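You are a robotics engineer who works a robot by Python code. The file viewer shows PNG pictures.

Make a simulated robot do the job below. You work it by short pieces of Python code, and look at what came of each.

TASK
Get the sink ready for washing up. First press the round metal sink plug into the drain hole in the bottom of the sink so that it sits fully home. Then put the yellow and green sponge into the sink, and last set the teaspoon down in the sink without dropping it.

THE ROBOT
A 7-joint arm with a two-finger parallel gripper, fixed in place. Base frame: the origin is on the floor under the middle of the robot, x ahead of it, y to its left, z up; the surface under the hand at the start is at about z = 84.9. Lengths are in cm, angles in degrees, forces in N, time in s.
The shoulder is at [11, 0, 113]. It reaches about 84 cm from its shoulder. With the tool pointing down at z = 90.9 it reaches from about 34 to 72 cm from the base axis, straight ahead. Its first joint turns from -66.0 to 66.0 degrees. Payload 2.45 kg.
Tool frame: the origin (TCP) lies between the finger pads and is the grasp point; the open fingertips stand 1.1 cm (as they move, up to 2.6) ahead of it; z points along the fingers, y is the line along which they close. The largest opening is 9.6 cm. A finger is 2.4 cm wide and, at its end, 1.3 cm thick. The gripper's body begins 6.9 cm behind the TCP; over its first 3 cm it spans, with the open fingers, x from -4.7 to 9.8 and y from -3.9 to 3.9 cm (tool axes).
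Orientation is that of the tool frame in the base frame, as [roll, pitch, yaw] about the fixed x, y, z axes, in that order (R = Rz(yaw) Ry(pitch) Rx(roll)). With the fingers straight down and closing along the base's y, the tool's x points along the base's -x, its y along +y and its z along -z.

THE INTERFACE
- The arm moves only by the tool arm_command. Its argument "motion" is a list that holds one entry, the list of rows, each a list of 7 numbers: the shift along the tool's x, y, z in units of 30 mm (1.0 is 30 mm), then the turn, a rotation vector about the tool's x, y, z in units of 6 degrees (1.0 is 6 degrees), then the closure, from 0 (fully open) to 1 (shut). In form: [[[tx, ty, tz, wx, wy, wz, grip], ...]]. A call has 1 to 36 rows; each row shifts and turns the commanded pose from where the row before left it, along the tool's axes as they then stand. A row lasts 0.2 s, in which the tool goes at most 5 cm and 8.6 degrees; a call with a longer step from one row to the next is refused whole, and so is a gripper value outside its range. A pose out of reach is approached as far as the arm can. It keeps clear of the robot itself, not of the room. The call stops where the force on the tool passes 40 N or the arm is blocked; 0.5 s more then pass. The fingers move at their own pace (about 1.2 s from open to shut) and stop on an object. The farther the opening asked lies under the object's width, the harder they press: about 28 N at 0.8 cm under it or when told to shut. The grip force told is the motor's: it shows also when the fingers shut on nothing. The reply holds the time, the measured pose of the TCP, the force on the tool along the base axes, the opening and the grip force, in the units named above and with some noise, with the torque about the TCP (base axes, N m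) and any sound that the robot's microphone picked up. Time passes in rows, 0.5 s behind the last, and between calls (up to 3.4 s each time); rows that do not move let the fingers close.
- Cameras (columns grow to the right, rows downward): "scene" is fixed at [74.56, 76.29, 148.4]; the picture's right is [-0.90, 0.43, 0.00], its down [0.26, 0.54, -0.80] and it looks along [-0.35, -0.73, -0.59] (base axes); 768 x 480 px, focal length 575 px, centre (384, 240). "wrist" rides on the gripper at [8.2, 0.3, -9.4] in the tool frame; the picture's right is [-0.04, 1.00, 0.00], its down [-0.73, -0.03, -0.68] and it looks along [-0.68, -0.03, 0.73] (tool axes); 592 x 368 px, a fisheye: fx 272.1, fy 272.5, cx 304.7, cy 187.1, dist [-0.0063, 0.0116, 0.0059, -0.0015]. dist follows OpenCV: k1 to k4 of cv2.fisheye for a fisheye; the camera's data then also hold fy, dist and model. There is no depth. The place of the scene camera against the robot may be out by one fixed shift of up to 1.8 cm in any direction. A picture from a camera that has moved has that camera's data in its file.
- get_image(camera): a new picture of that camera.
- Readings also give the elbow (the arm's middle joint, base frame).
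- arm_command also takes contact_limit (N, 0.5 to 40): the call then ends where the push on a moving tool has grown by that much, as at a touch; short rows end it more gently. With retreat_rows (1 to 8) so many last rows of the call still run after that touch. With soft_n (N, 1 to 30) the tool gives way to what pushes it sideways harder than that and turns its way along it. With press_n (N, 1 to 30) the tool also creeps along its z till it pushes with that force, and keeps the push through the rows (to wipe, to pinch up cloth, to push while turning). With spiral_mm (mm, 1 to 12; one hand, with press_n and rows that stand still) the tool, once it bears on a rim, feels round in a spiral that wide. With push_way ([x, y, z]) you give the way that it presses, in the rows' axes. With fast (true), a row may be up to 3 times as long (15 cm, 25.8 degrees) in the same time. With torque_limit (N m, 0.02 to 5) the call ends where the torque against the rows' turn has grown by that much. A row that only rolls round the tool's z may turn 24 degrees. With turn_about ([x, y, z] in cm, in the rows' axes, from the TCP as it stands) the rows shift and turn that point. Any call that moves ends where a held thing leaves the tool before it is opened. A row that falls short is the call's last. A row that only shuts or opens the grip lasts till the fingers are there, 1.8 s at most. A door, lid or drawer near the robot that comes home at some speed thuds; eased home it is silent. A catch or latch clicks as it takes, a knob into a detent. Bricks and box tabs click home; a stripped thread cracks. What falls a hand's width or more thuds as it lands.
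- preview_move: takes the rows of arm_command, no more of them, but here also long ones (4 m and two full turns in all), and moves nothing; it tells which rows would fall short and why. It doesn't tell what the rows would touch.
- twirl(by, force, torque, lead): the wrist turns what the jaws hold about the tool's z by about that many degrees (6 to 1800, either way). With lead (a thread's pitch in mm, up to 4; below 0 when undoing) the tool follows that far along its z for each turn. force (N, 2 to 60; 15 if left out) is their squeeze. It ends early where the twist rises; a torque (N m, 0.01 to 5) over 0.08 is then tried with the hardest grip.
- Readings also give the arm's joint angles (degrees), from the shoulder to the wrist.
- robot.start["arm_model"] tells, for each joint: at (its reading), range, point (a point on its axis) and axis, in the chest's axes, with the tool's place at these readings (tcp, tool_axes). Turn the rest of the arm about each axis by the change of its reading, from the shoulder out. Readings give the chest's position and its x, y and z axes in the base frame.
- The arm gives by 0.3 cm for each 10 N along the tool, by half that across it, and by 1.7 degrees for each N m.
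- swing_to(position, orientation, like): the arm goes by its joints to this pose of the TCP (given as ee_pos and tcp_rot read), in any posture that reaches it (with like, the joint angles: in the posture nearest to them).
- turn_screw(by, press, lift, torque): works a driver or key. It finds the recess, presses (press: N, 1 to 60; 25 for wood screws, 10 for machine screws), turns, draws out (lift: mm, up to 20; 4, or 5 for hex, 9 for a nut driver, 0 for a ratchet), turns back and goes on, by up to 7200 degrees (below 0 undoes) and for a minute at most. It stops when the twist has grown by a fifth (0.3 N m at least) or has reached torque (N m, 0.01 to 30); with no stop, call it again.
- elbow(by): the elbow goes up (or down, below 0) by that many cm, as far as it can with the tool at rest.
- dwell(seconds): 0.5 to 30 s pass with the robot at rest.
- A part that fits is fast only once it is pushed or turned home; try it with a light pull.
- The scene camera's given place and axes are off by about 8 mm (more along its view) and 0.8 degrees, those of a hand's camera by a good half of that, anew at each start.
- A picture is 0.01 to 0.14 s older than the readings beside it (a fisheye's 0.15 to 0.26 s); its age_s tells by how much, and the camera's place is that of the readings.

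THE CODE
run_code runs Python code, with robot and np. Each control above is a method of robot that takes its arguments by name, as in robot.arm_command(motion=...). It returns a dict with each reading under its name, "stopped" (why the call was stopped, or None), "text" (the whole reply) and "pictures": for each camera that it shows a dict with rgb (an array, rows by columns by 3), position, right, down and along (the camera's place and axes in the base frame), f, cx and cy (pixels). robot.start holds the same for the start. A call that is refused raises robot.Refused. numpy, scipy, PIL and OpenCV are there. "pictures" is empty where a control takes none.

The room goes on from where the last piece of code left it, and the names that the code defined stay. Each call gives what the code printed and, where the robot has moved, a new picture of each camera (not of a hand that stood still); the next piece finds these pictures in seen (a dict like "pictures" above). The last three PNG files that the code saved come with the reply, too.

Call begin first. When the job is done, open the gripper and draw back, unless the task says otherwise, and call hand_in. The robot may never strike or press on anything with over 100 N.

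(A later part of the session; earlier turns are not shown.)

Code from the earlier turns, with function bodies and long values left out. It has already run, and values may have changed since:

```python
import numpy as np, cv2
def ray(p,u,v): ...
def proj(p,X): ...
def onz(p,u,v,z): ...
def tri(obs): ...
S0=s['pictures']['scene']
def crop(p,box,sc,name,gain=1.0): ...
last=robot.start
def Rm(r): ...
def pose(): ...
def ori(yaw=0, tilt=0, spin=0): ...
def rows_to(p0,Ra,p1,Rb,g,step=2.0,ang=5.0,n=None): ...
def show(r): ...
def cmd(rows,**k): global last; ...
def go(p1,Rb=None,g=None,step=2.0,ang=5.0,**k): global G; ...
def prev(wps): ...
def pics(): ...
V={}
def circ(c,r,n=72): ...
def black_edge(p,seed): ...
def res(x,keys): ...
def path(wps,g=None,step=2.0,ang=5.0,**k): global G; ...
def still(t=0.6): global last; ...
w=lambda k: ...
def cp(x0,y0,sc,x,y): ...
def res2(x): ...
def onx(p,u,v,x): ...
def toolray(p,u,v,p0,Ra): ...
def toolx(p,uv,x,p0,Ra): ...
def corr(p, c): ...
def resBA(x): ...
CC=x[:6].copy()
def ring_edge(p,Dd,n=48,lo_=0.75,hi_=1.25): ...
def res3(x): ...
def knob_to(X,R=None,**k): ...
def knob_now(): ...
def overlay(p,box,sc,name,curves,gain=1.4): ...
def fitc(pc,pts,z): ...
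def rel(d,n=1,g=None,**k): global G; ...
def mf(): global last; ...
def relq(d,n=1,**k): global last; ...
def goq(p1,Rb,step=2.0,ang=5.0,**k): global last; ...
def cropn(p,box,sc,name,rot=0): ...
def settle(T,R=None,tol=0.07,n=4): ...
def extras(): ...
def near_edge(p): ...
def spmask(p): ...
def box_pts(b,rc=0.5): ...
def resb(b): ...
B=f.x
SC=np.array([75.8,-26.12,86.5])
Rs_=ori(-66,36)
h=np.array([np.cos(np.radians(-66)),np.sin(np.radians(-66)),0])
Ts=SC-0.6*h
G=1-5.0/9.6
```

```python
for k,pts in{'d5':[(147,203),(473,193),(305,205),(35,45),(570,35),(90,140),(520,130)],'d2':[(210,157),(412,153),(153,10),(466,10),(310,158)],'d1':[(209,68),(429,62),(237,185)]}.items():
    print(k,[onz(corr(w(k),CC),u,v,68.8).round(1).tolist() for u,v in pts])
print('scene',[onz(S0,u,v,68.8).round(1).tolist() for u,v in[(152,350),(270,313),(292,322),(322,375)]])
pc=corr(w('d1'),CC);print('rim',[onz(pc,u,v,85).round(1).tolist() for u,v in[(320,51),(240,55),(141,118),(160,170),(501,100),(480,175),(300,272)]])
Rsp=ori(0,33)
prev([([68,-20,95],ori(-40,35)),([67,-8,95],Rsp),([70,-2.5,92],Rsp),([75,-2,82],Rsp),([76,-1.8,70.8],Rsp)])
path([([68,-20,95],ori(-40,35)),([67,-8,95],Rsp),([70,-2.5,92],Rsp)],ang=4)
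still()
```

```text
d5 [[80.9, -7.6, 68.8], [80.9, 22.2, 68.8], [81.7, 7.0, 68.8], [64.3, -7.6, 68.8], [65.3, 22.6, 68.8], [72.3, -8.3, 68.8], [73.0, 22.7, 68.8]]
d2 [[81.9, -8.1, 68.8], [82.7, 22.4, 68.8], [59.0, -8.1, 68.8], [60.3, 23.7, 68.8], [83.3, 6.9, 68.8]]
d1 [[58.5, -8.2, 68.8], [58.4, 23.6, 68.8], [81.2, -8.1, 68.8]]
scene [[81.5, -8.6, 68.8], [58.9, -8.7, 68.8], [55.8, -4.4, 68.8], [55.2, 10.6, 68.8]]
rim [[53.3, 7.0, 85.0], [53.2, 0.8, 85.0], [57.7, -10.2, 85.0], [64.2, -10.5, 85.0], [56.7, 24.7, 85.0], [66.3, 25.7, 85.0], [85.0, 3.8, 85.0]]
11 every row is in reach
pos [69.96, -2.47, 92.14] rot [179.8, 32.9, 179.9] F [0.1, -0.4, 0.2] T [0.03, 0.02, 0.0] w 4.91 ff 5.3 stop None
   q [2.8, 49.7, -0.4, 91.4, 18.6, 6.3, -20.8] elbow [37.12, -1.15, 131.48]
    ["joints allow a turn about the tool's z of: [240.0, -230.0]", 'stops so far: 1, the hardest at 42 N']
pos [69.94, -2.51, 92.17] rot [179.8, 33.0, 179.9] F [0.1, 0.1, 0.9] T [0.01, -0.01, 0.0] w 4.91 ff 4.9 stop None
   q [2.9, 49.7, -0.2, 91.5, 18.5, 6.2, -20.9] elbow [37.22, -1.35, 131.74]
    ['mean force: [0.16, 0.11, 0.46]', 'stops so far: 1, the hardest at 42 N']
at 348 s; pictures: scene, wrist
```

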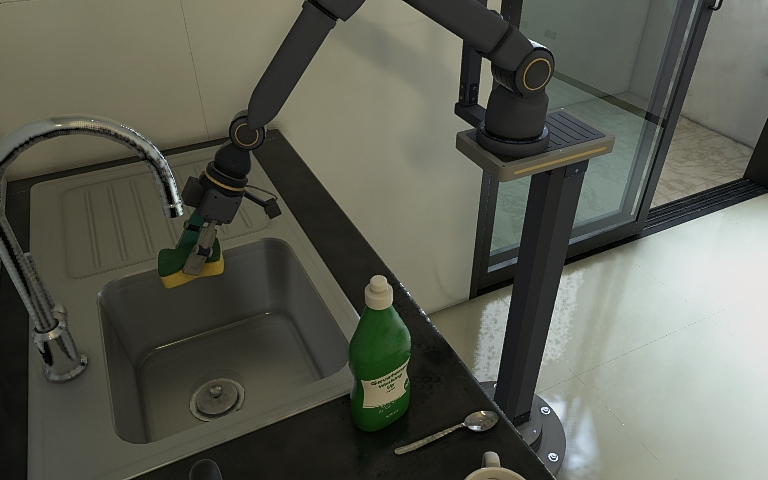

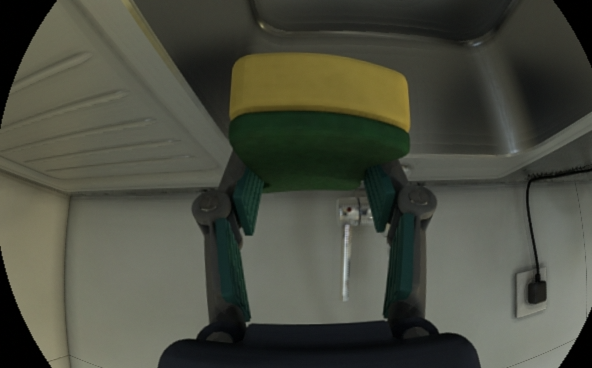

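```python
path([([74.5,-1.6,84],Rsp)],step=1.5)
go([74.5,-1.6,74.0],Rsp,step=1.0,contact_limit=4)
go([74.5,-1.6,70.9],Rsp,step=0.2,contact_limit=2.0)
still()
V['s6']=pics()
crop(V['s6']['scene'],(110,290,290,440),6,'b.png',1.7)
```

```text
pos [74.61, -1.43, 83.91] rot [179.8, 32.8, -179.9] F [0.2, -0.1, -0.7] T [-0.05, -0.03, 0.01] w 4.91 ff 5.0 stop None
   q [0.7, 66.7, -1.8, 73.6, 18.9, 7.1, -19.0] elbow [41.96, -0.6, 123.15]
    ["joints allow a turn about the tool's z of: [230.0, -230.0]", 'stops so far: 1, the hardest at 42 N']
pos [74.4, -1.96, 73.94] rot [-179.6, 33.3, -179.6] F [-0.7, 0.0, -0.7] T [-0.03, -0.01, 0.02] w 4.91 ff 5.3 stop None
   q [2.2, 81.7, 0.5, 63.4, 17.5, 1.7, -19.8] elbow [43.15, -1.32, 115.09]
    ["joints allow a turn about the tool's z of: [250.0, -240.0]", 'stops so far: 1, the hardest at 42 N']
pos [74.33, -1.51, 71.66] rot [-179.6, 33.3, -180.0] F [0.1, -0.9, 0.7] T [0.0, -0.04, -0.01] w 4.91 ff 5.8 stop stopped in row 15: the force on the tool changed by as much as was asked; the commanded pose now lies on the row's line, as far along as the tool got
   q [1.6, 85.6, 0.1, 59.6, 17.7, 1.6, -19.2] elbow [43.56, -0.65, 112.67]
    ["joints allow a turn about the tool's z of: [240.0, -240.0]", 'stops so far: 1, the hardest at 42 N', "stopped in row 15: the force on the tool changed by as much as was asked; the commanded pose now lies on the row's line, as far along as the tool got"]
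pos [74.33, -1.51, 71.67] rot [-179.6, 33.2, -180.0] F [0.3, 0.0, 0.0] T [-0.04, -0.02, 0.02] w 4.91 ff 5.3 stop None
   q [1.6, 85.6, 0.1, 59.6, 17.7, 1.6, -19.2] elbow [43.56, -0.65, 112.67]
    ['mean force: [-0.3, 0.14, 1.08]', 'stops so far: 1, the hardest at 42 N']
at 359 s; pictures: scene, wrist, b.png
```

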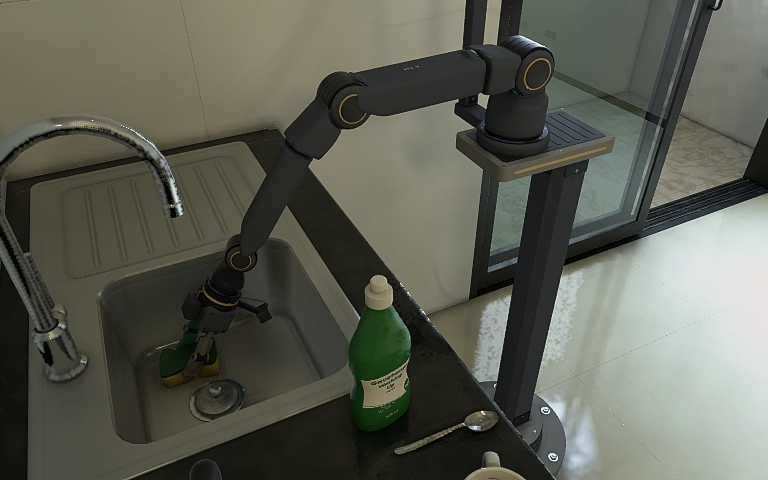

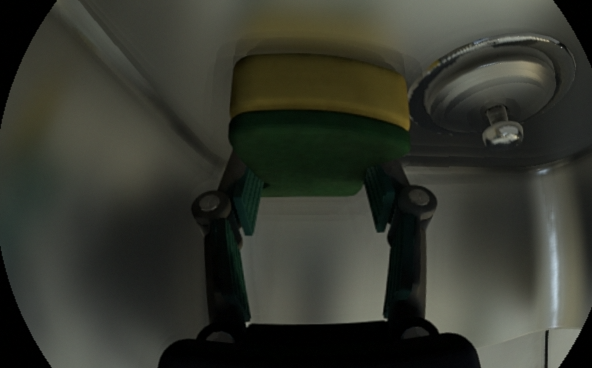

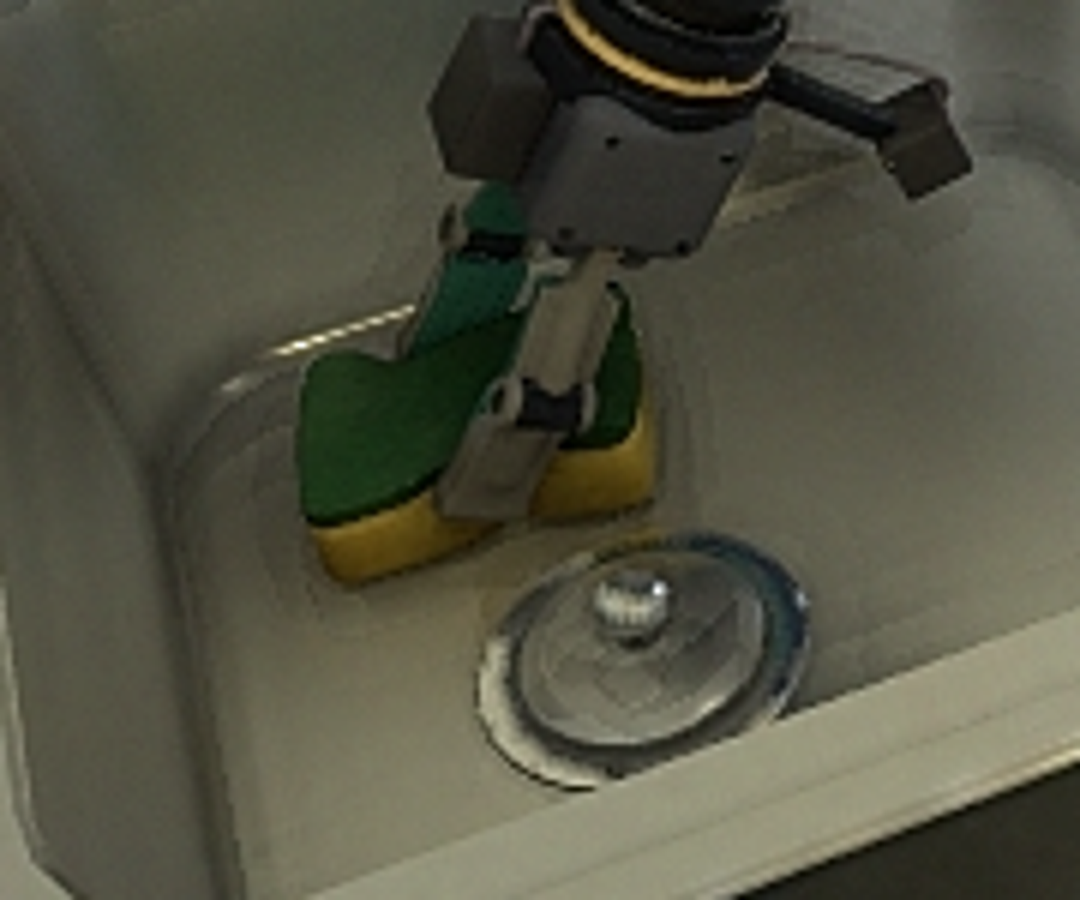

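```python
relq([0,0,-0.3],2)
rows=[[0,0,0,0,0,0,1-wd/9.6] for wd in np.linspace(5.3,7.7,6)];G=rows[-1][-1];cmd(rows)
still()
rel([-0.5,0,2.5],5);rel([-0.5,0,3.5],3)
still()
V['s7']=pics()
cropn(w('s6'),(395,20,592,165),7,'a.png',180)
crop(V['s7']['scene'],(110,290,290,440),6,'b.png',1.7)
```

```text
pos [74.42, -1.62, 71.27] rot [-179.7, 32.9, -179.9] F [-0.2, 0.7, 0.2] T [0.0, -0.02, -0.01] w 7.69 ff 0.1 stop None
   q [1.7, 86.4, 0.1, 58.6, 17.7, 2.2, -19.1] elbow [43.28, -0.64, 112.32]
    ['mean force: [0.07, -0.13, 1.05]', "joints allow a turn about the tool's z of: [240.0, -240.0]", 'stops so far: 1, the hardest at 42 N']
pos [74.42, -1.62, 71.27] rot [-179.7, 32.9, -179.9] F [-0.2, -0.2, 0.5] T [0.0, -0.02, 0.0] w 7.69 ff 0.0 stop None
   q [1.7, 86.4, 0.1, 58.6, 17.7, 2.2, -19.1] elbow [43.28, -0.64, 112.32]
    ['mean force: [0.33, -0.1, 0.23]', 'stops so far: 1, the hardest at 42 N']
pos [74.0, -1.56, 73.84] rot [-179.7, 32.9, -179.9] F [-0.2, 0.0, 0.6] T [0.01, 0.01, 0.01] w 7.69 ff 0.0 stop None
   q [2.1, 81.1, 0.7, 65.0, 17.3, 1.0, -19.3] elbow [43.18, -1.15, 115.19]
    ["joints allow a turn about the tool's z of: [250.0, -330.0]", 'stops so far: 1, the hardest at 42 N']
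pos [73.25, -1.65, 77.44] rot [-179.7, 32.9, -179.9] F [0.1, 0.3, 0.2] T [-0.02, -0.02, -0.01] w 7.69 ff 0.0 stop None
   q [2.4, 74.8, 1.0, 71.7, 17.0, 0.6, -19.3] elbow [42.73, -1.43, 118.93]
    ["joints allow a turn about the tool's z of: [250.0, -330.0]", 'stops so far: 1, the hardest at 42 N']
pos [73.27, -1.66, 77.45] rot [-179.7, 32.9, -179.9] F [-0.7, -0.1, 0.0] T [0.0, 0.01, 0.02] w 7.69 ff 0.1 stop None
   q [2.4, 74.8, 0.9, 71.6, 17.0, 0.7, -19.3] elbow [42.73, -1.43, 118.93]
    ['mean force: [0.07, 0.09, 0.06]', 'stops so far: 1, the hardest at 42 N']
at 365 s; pictures: scene, wrist, a.png, b.png
```

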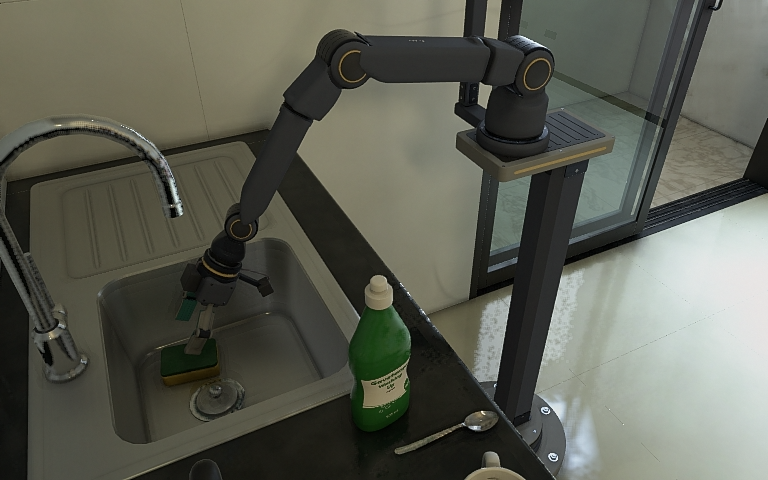

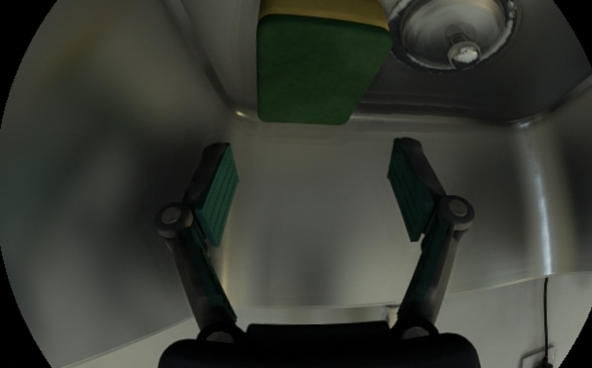

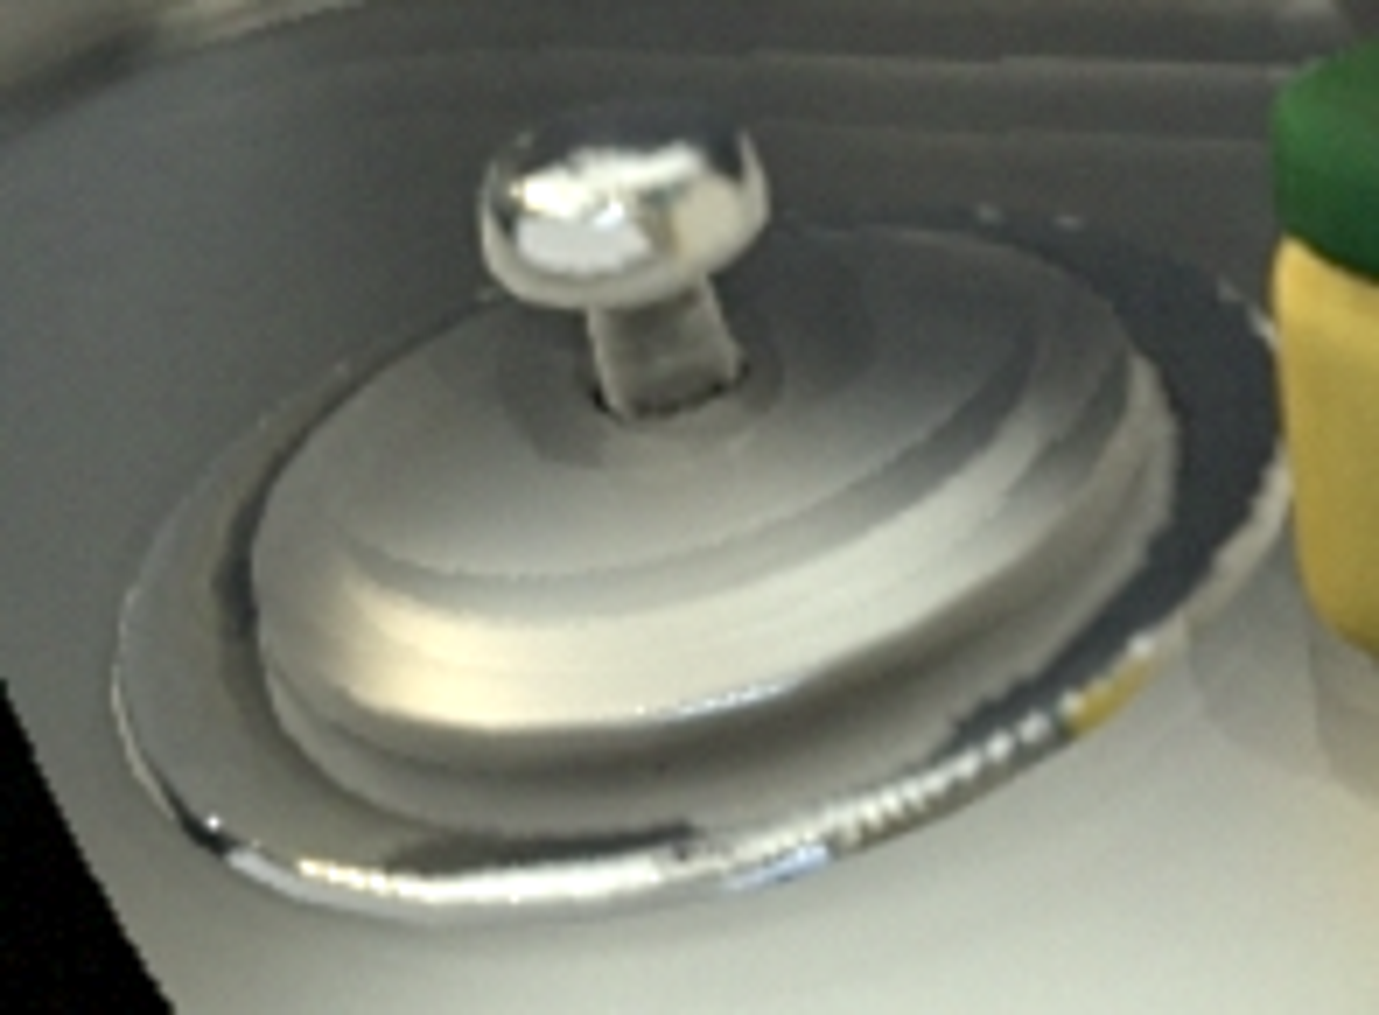

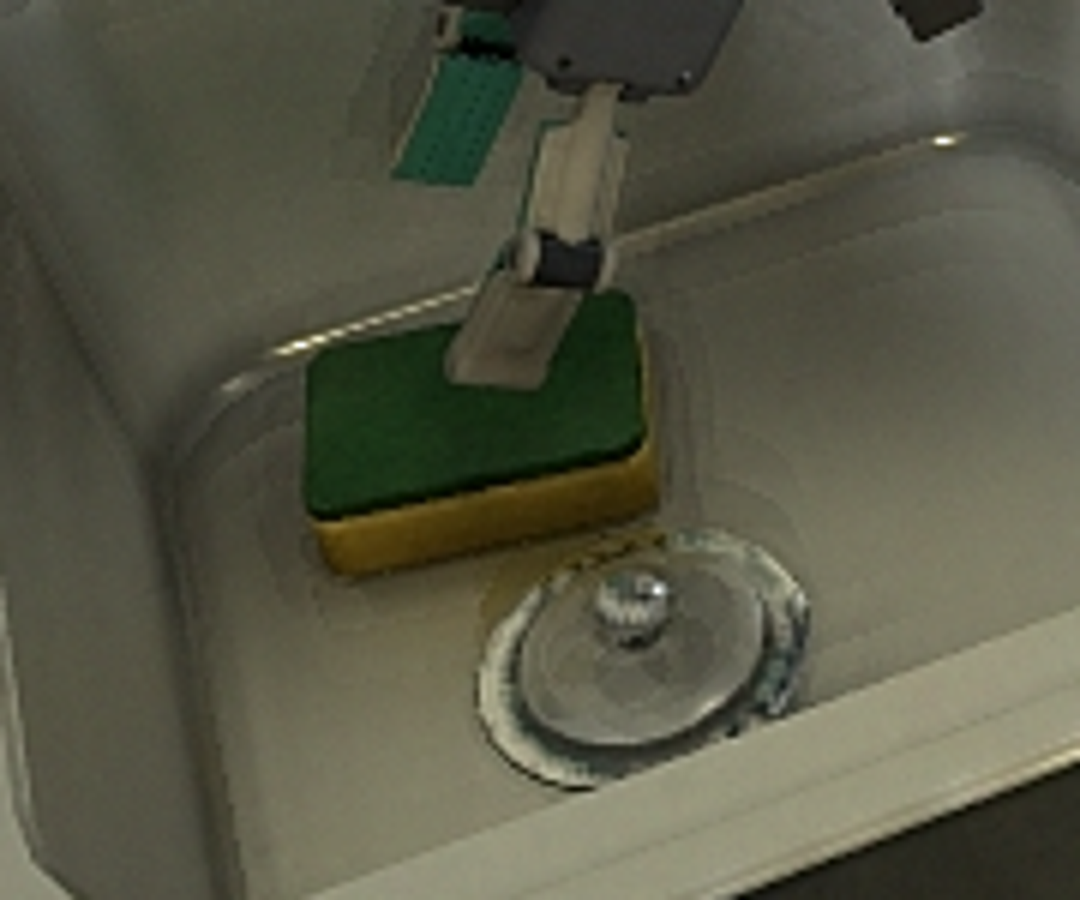

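```python
wps=[([71,-1.5,85],ori(0,27)),([63,0,94],ori(0,15)),([48,5,103],ori(0,5)),([40,22,104],ori(0,0)),([39,40,102],ori(0,0))]
prev(wps)
path(wps,ang=4)
still()
V['t1']=pics()
crop(w('t1'),(0,0,592,368),3,'a.png',1.5)
```

```text
17 every row is in reach
pos [39.86, 31.06, 102.8] rot [-179.8, 0.1, 179.5] F [-0.8, 0.2, -0.8] T [0.0, 0.0, 0.02] w 7.69 ff 0.1 stop None
   q [-53.9, 27.4, -8.5, 100.5, 4.7, 52.5, 43.8] elbow [21.69, 13.77, 140.51]
    ["joints allow a turn about the tool's z of: [130.0, -270.0]", 'stops so far: 1, the hardest at 42 N']
pos [39.29, 40.04, 101.77] rot [-179.8, 0.1, 179.5] F [-0.5, -0.1, -0.2] T [0.03, -0.03, -0.02] w 7.69 ff 0.1 stop None
   q [-54.9, 38.5, -0.3, 82.7, -0.1, 58.9, 55.1] elbow [23.84, 17.93, 136.61]
    ["joints allow a turn about the tool's z of: [120.0, -260.0]", 'stops so far: 1, the hardest at 42 N']
pos [39.3, 39.99, 101.78] rot [-179.9, 0.1, 179.5] F [-0.4, 0.3, 0.5] T [0.04, 0.03, -0.01] w 7.69 ff 0.0 stop None
   q [-54.9, 38.3, -0.3, 82.9, 0.0, 58.7, 55.0] elbow [23.59, 18.13, 136.76]
    ['mean force: [-0.05, -0.23, -0.19]', 'stops so far: 1, the hardest at 42 N']
at 375 s; pictures: scene, wrist, a.png
```

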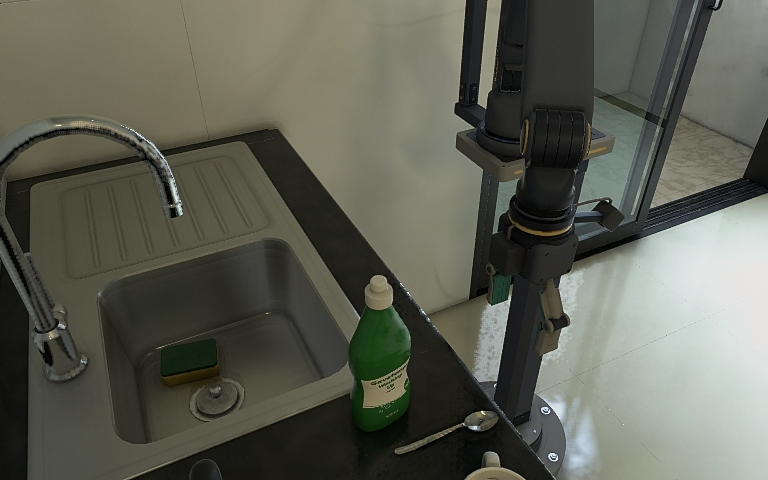

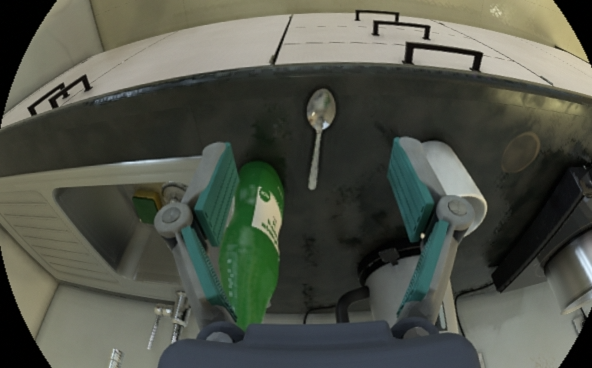

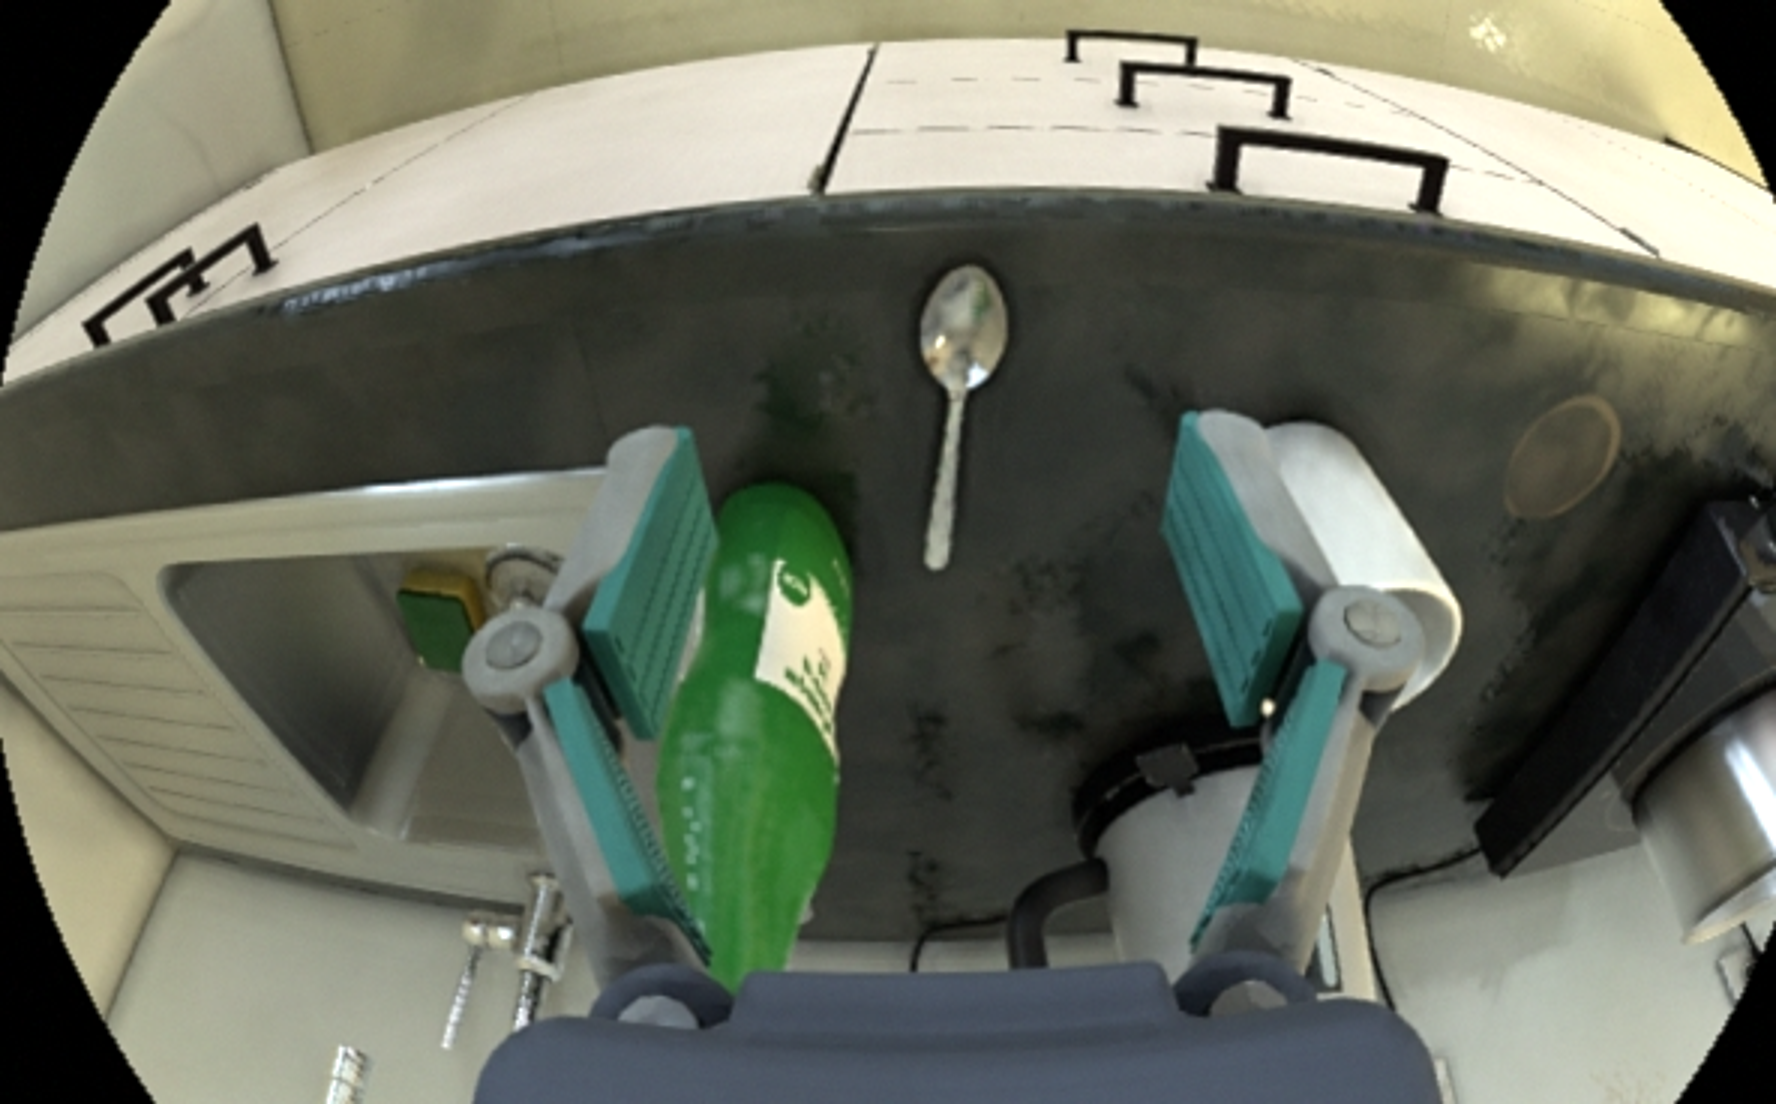

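```python
pc=corr(w('t1'),CC)
for n,q in dict(tip=(968,265),neck=(957,395),end=(936,570),bl=(921,330),br=(1008,330),bottle_front=(775,483),bottle_r=(852,570),mug=(1310,423),edge=(960,205)).items():
    print(n,onz(pc,*cp(0,0,3,*q),85.3))
G=1-3.0/9.6
go([40,40.6,93],ori(0,10));still();V['t2']=pics()
crop(w('t2'),(190,20,430,260),5,'a.png',1.5)
go([39,44,92],ori(-25,15));still();V['t3']=pics()
crop(w('t3'),(170,20,450,260),5,'b.png',1.5)
```

```text
tip [41.97 41.27 85.3 ]
neck [47.09 40.78 85.3 ]
end [55.82 39.71 85.3 ]
bl [44.36 39.59 85.3 ]
br [44.47 42.63 85.3 ]
bottle_front [50.74 33.47 85.3 ]
bottle_r [55.64 36.07 85.3 ]
mug [48.5  55.06 85.3 ]
edge [39.82 41.06 85.3 ]
pos [40.07, 40.85, 93.25] rot [179.8, 9.9, -179.7] F [0.6, -0.1, -1.5] T [-0.04, 0.0, 0.01] w 2.95 ff 0.0 stop None
   q [-54.1, 45.6, 5.8, 89.5, -19.0, 41.1, 71.6] elbow [25.61, 20.46, 133.64]
    ["joints allow a turn about the tool's z of: [110.0, -270.0]", 'stops so far: 1, the hardest at 42 N']
pos [40.06, 40.84, 93.25] rot [179.8, 9.8, -179.7] F [0.4, 0.1, 0.0] T [0.02, 0.01, 0.0] w 2.95 ff 0.0 stop None
   q [-54.1, 45.6, 5.8, 89.5, -18.9, 41.0, 71.5] elbow [25.61, 20.46, 133.64]
    ['mean force: [-0.04, -0.25, 0.27]', 'stops so far: 1, the hardest at 42 N']
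pos [39.0, 43.99, 91.86] rot [179.9, 15.3, 154.8] F [0.0, 0.8, 0.7] T [-0.01, 0.04, 0.03] w 2.95 ff 0.0 stop None
   q [-55.8, 53.5, 13.2, 78.3, -32.9, 53.4, 109.8] elbow [25.82, 23.1, 129.81]
    ["joints allow a turn about the tool's z of: [70.0, -300.0]", 'stops so far: 1, the hardest at 42 N']
pos [39.02, 43.82, 91.89] rot [179.9, 15.1, 155.0] F [0.8, -0.2, 0.3] T [0.0, -0.01, 0.01] w 2.95 ff 0.0 stop None
   q [-55.7, 53.4, 13.2, 78.6, -32.9, 53.2, 109.8] elbow [25.82, 23.1, 129.81]
    ['mean force: [0.08, 0.05, 0.32]', 'stops so far: 1, the hardest at 42 N']
at 379 s; pictures: scene, wrist, a.png, b.png
```

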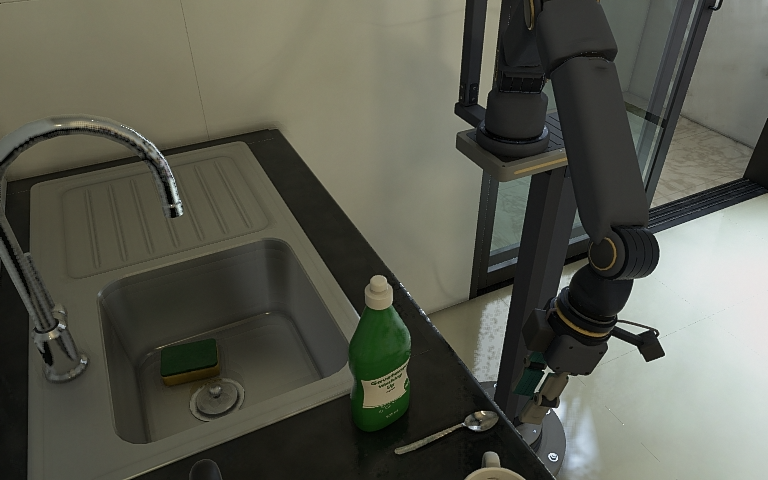

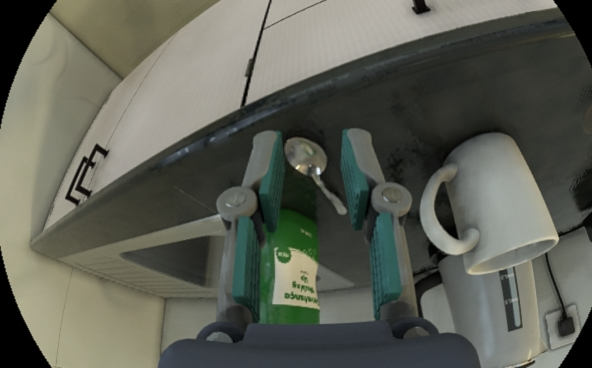

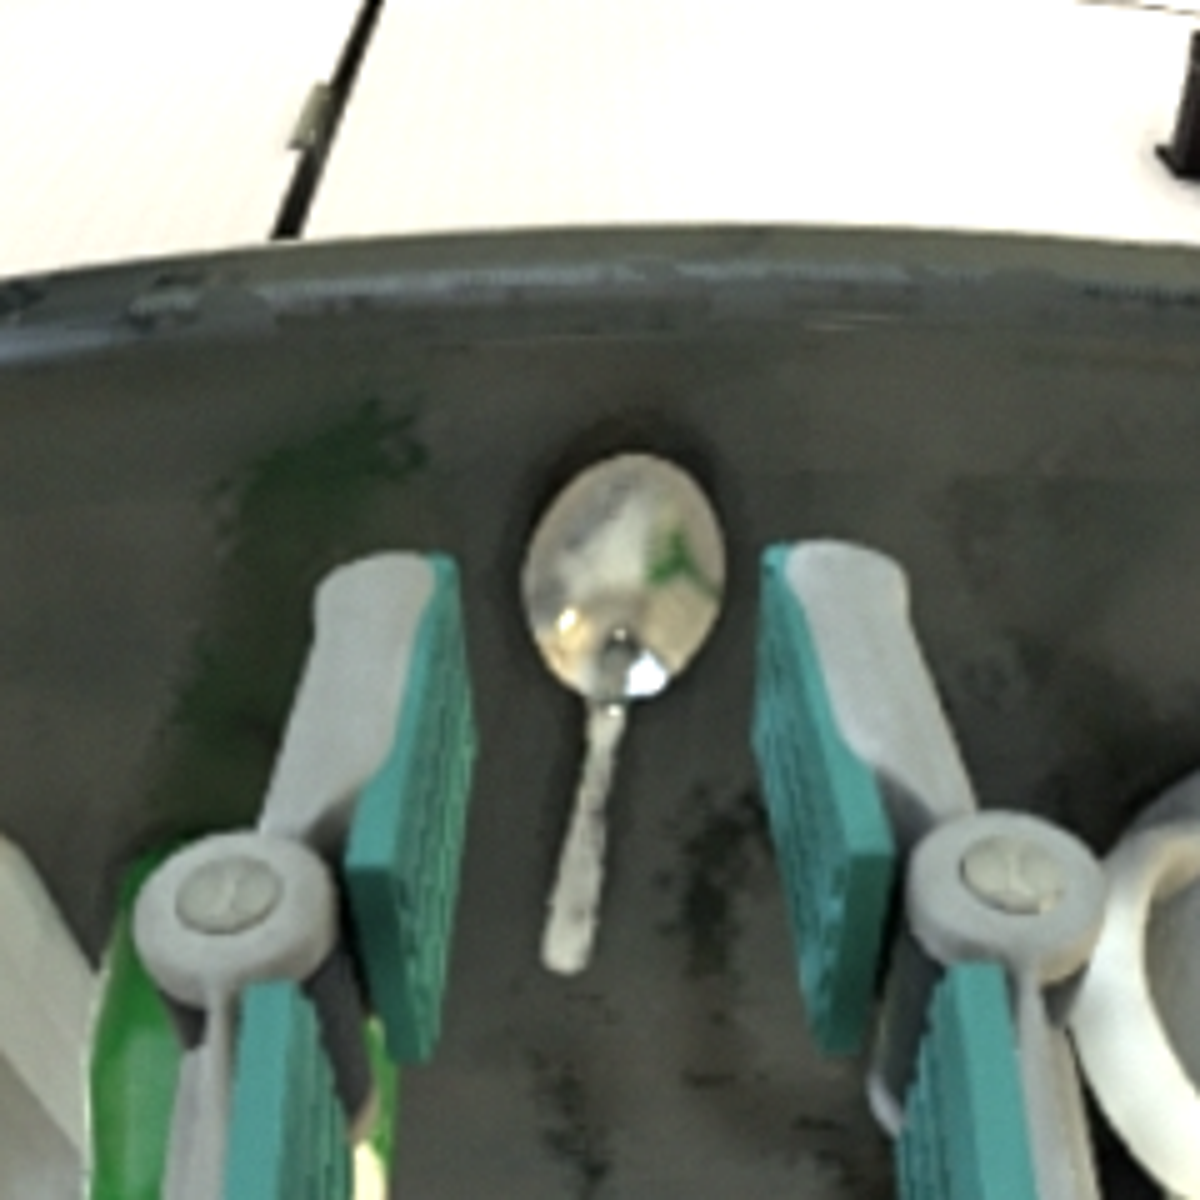

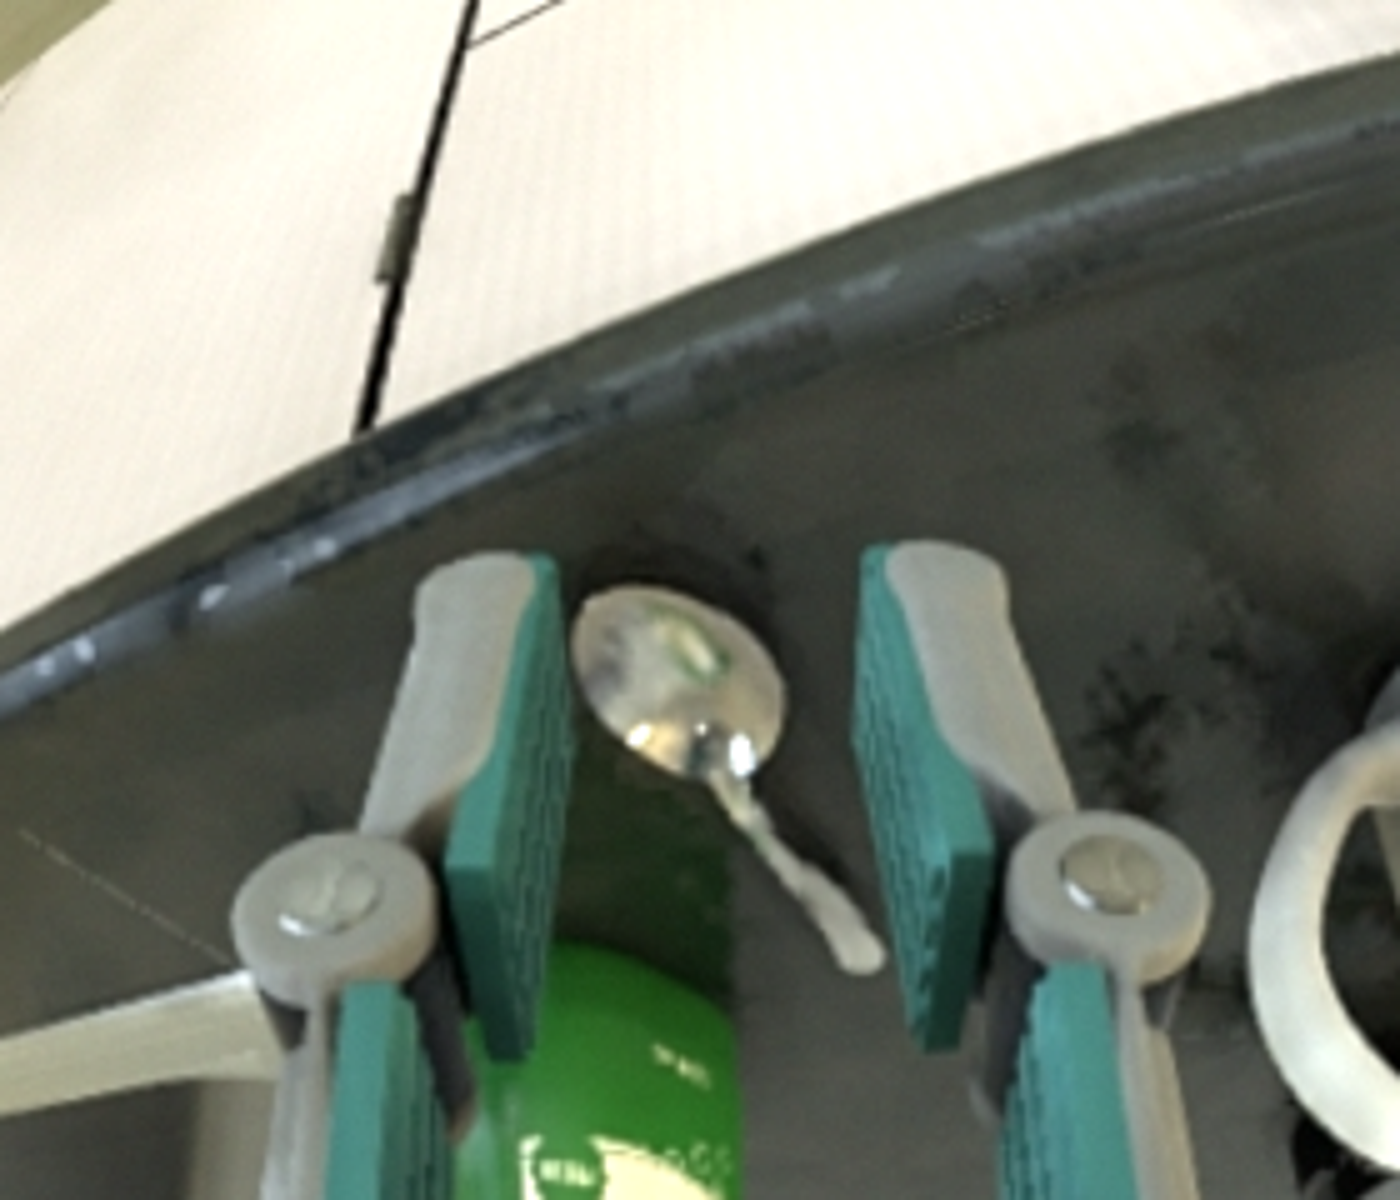

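```python
c1,c2,c3=[corr(w(k),CC) for k in('t1','t2','t3')]
a1=lambda x,y:cp(0,0,3,x,y);a2=lambda x,y:cp(190,20,5,x,y);a3=lambda x,y:cp(170,20,5,x,y)
print('neck',tri([(c1,*a1(957,392)),(c2,*a2(607,703)),(c3,*a3(728,782))]))
print('end',tri([(c1,*a1(936,570)),(c2,*a2(564,973)),(c3,*a3(872,970))]))
print('tip',tri([(c1,*a1(968,265)),(c2,*a2(637,453)),(c3,*a3(600,592))]))
# handle centre line: planes through t2 line, rays of t3
o,dA=ray(c2,*a2(607,703));_,dB=ray(c2,*a2(566,960));nrm=np.cross(dA,dB)
for q in[(728,782),(748,820),(775,855),(810,885),(835,920),(860,955)]:
    o3,d3=ray(c3,*a3(*q));print(q,o3+d3*((o-o3)@nrm)/(d3@nrm))
for q in[(603,730),(593,790),(581,850),(572,910)]:print('centre @85.5',onz(c2,*a2(*q),85.5))
print('width',onz(c2,*a2(586,740),85.6),onz(c2,*a2(620,740),85.6),onz(c2,*a2(570,830),85.5),onz(c2,*a2(606,830),85.5))
# bottle side limits
for q in[(852,600),(838,780),(830,850),(800,930)]:
    o,d=ray(c1,*a1(*q));print('bottle edge at x=54.5',o+d*(54.5-o[0])/d[0])
print('mug handle',tri([(c3,421,210),(S0,491,456)]))
Wm=corr(w('t2'),CC)
crop(w('t2'),(0,0,592,368),3,'a.png',1.3)
```

```text
neck (array([46.35, 40.74, 86.31]), [0.02, 0.08, 0.08])
end (array([55.95, 39.68, 85.22]), [0.05, 0.12, 0.07])
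tip (array([41.52, 41.21, 86.34]), [0.02, 0.08, 0.11])
(728, 782) [46.19 40.77 86.34]
(748, 820) [47.25 40.62 86.41]
(775, 855) [48.76 40.45 86.22]
(810, 885) [50.92 40.25 85.67]
(835, 920) [52.79 40.03 85.47]
(860, 955) [54.92 39.79 85.25]
centre @85.5 [47.99 40.66 85.5 ]
centre @85.5 [49.58 40.44 85.5 ]
centre @85.5 [51.34 40.17 85.5 ]
centre @85.5 [53.32 39.92 85.5 ]
width [48.12 40.36 85.6 ] [48.15 40.94 85.6 ] [50.72 39.99 85.5 ] [50.75 40.65 85.5 ]
bottle edge at x=54.5 [54.5  36.36 88.26]
bottle edge at x=54.5 [54.5  36.34 96.63]
bottle edge at x=54.5 [54.5  36.23 99.26]
bottle edge at x=54.5 [ 54.5   35.49 102.01]
mug handle (array([47.57, 47.92, 90.74]), [0.15, 0.15])
at 379 s; pictures: a.png
```

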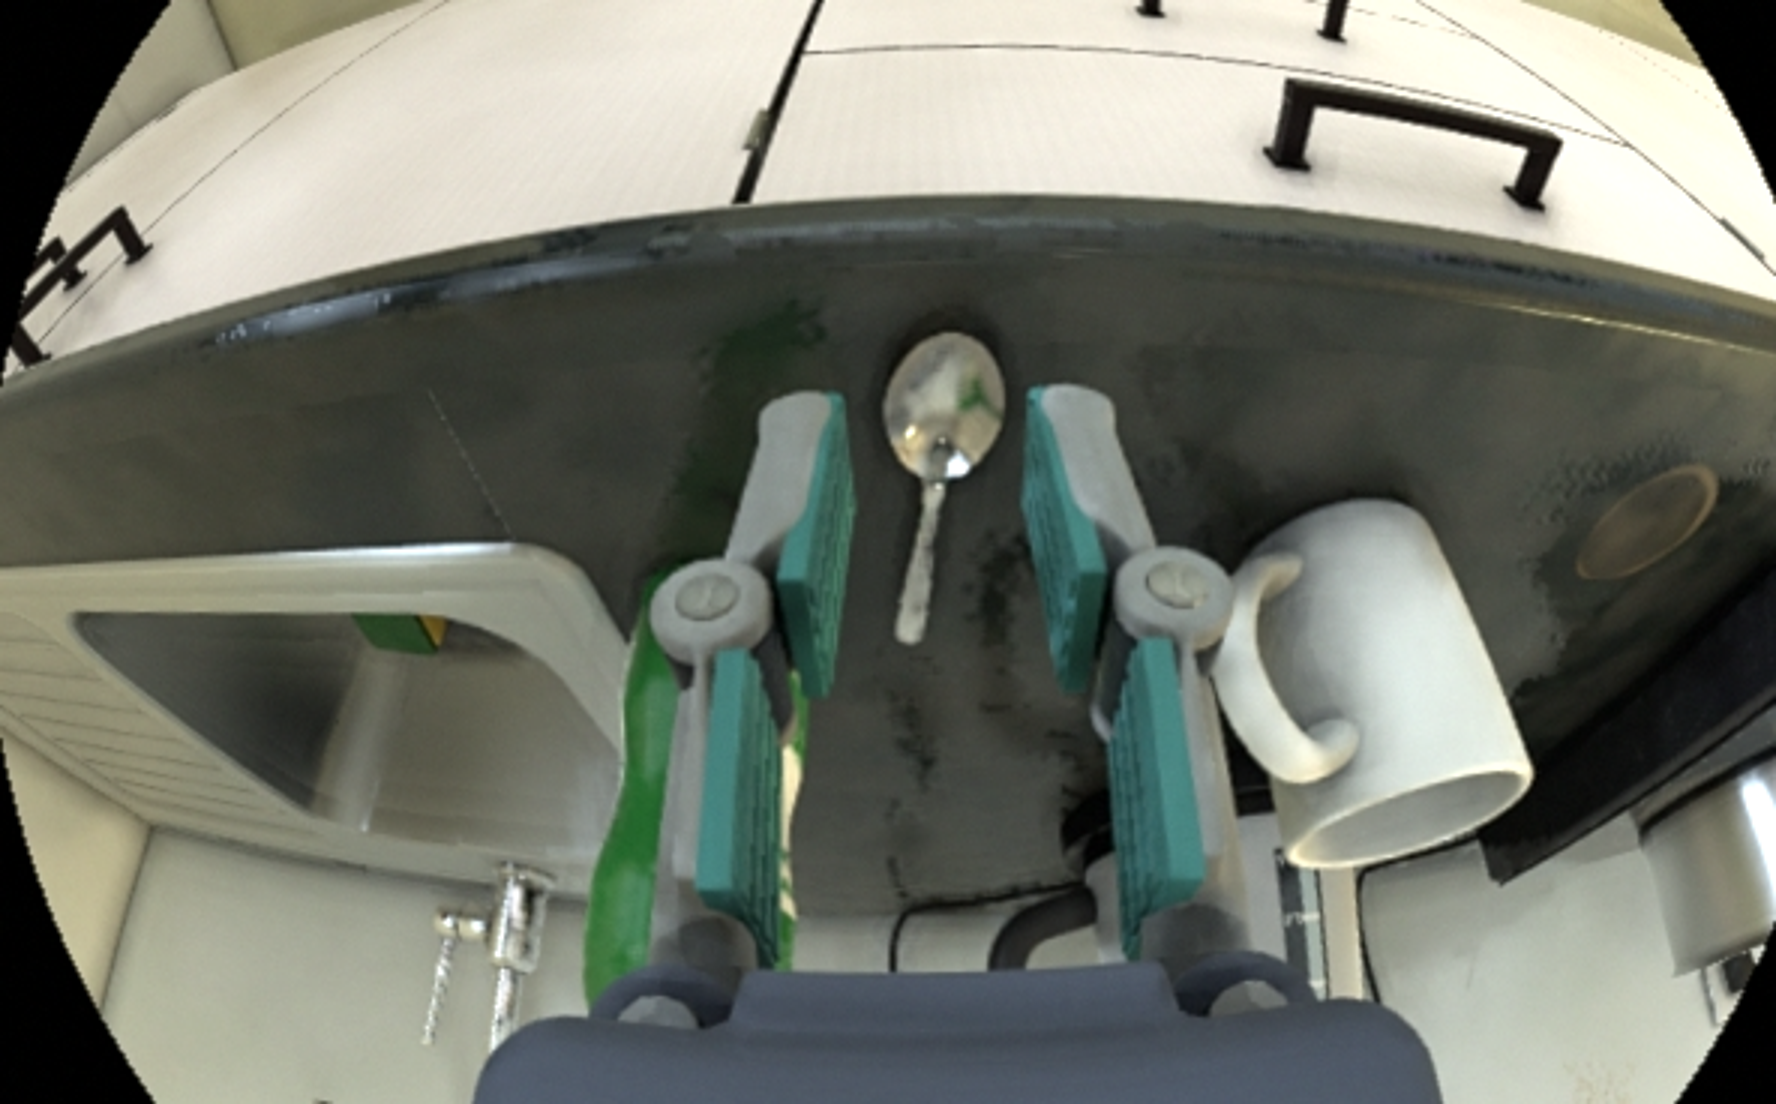

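```python
Rt=ori(-6,15);Tt=np.array([47.75,40.55,88.1])
prev([([43,41,94],Rt),(Tt-Rt[:,2]*3.0,Rt),(Tt,Rt)])
go([43,41,93.5],Rt,step=1.5)
go(Tt-Rt[:,2]*3.0,Rt,step=0.8,contact_limit=3)
still();V['t4']=pics()
hl=np.array([[46.35,40.74,86.33],[47.25,40.62,86.41],[48.76,40.45,86.22],[50.92,40.25,85.67],[55.95,39.68,85.22]])
overlay(corr(w('t4'),CC),(190,20,430,260),5,'a.png',[(hl,(255,0,0))],1.3)
crop(V['t4']['scene'],(330,250,570,480),4,'b.png',1.5)
```

```text
4 every row is in reach
pos [42.9, 41.14, 93.45] rot [179.9, 15.3, 173.9] F [-0.4, -0.5, -0.5] T [-0.04, -0.01, 0.0] w 2.95 ff 0.0 stop None
   q [-45.8, 49.0, 18.4, 85.7, -39.3, 46.5, 90.9] elbow [28.67, 19.2, 132.15]
    ["joints allow a turn about the tool's z of: [100.0, -280.0]", 'stops so far: 1, the hardest at 42 N']
pos [47.02, 40.62, 90.98] rot [-179.8, 14.7, 174.2] F [-0.5, -0.4, -0.1] T [-0.02, 0.02, 0.01] w 2.95 ff 0.1 stop None
   q [-42.4, 54.7, 18.1, 79.2, -38.9, 46.5, 85.1] elbow [30.88, 19.28, 129.6]
    ["joints allow a turn about the tool's z of: [110.0, -270.0]", 'stops so far: 1, the hardest at 42 N']
pos [46.99, 40.63, 90.98] rot [-179.8, 14.7, 174.3] F [-0.1, -0.6, 0.8] T [-0.02, 0.01, 0.02] w 2.95 ff 0.0 stop None
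   q [-42.5, 54.7, 18.1, 79.2, -39.0, 46.5, 85.1] elbow [30.88, 19.28, 129.6]
    ['mean force: [0.04, 0.39, 0.14]', 'stops so far: 1, the hardest at 42 N']
at 383 s; pictures: scene, wrist, a.png, b.png
```

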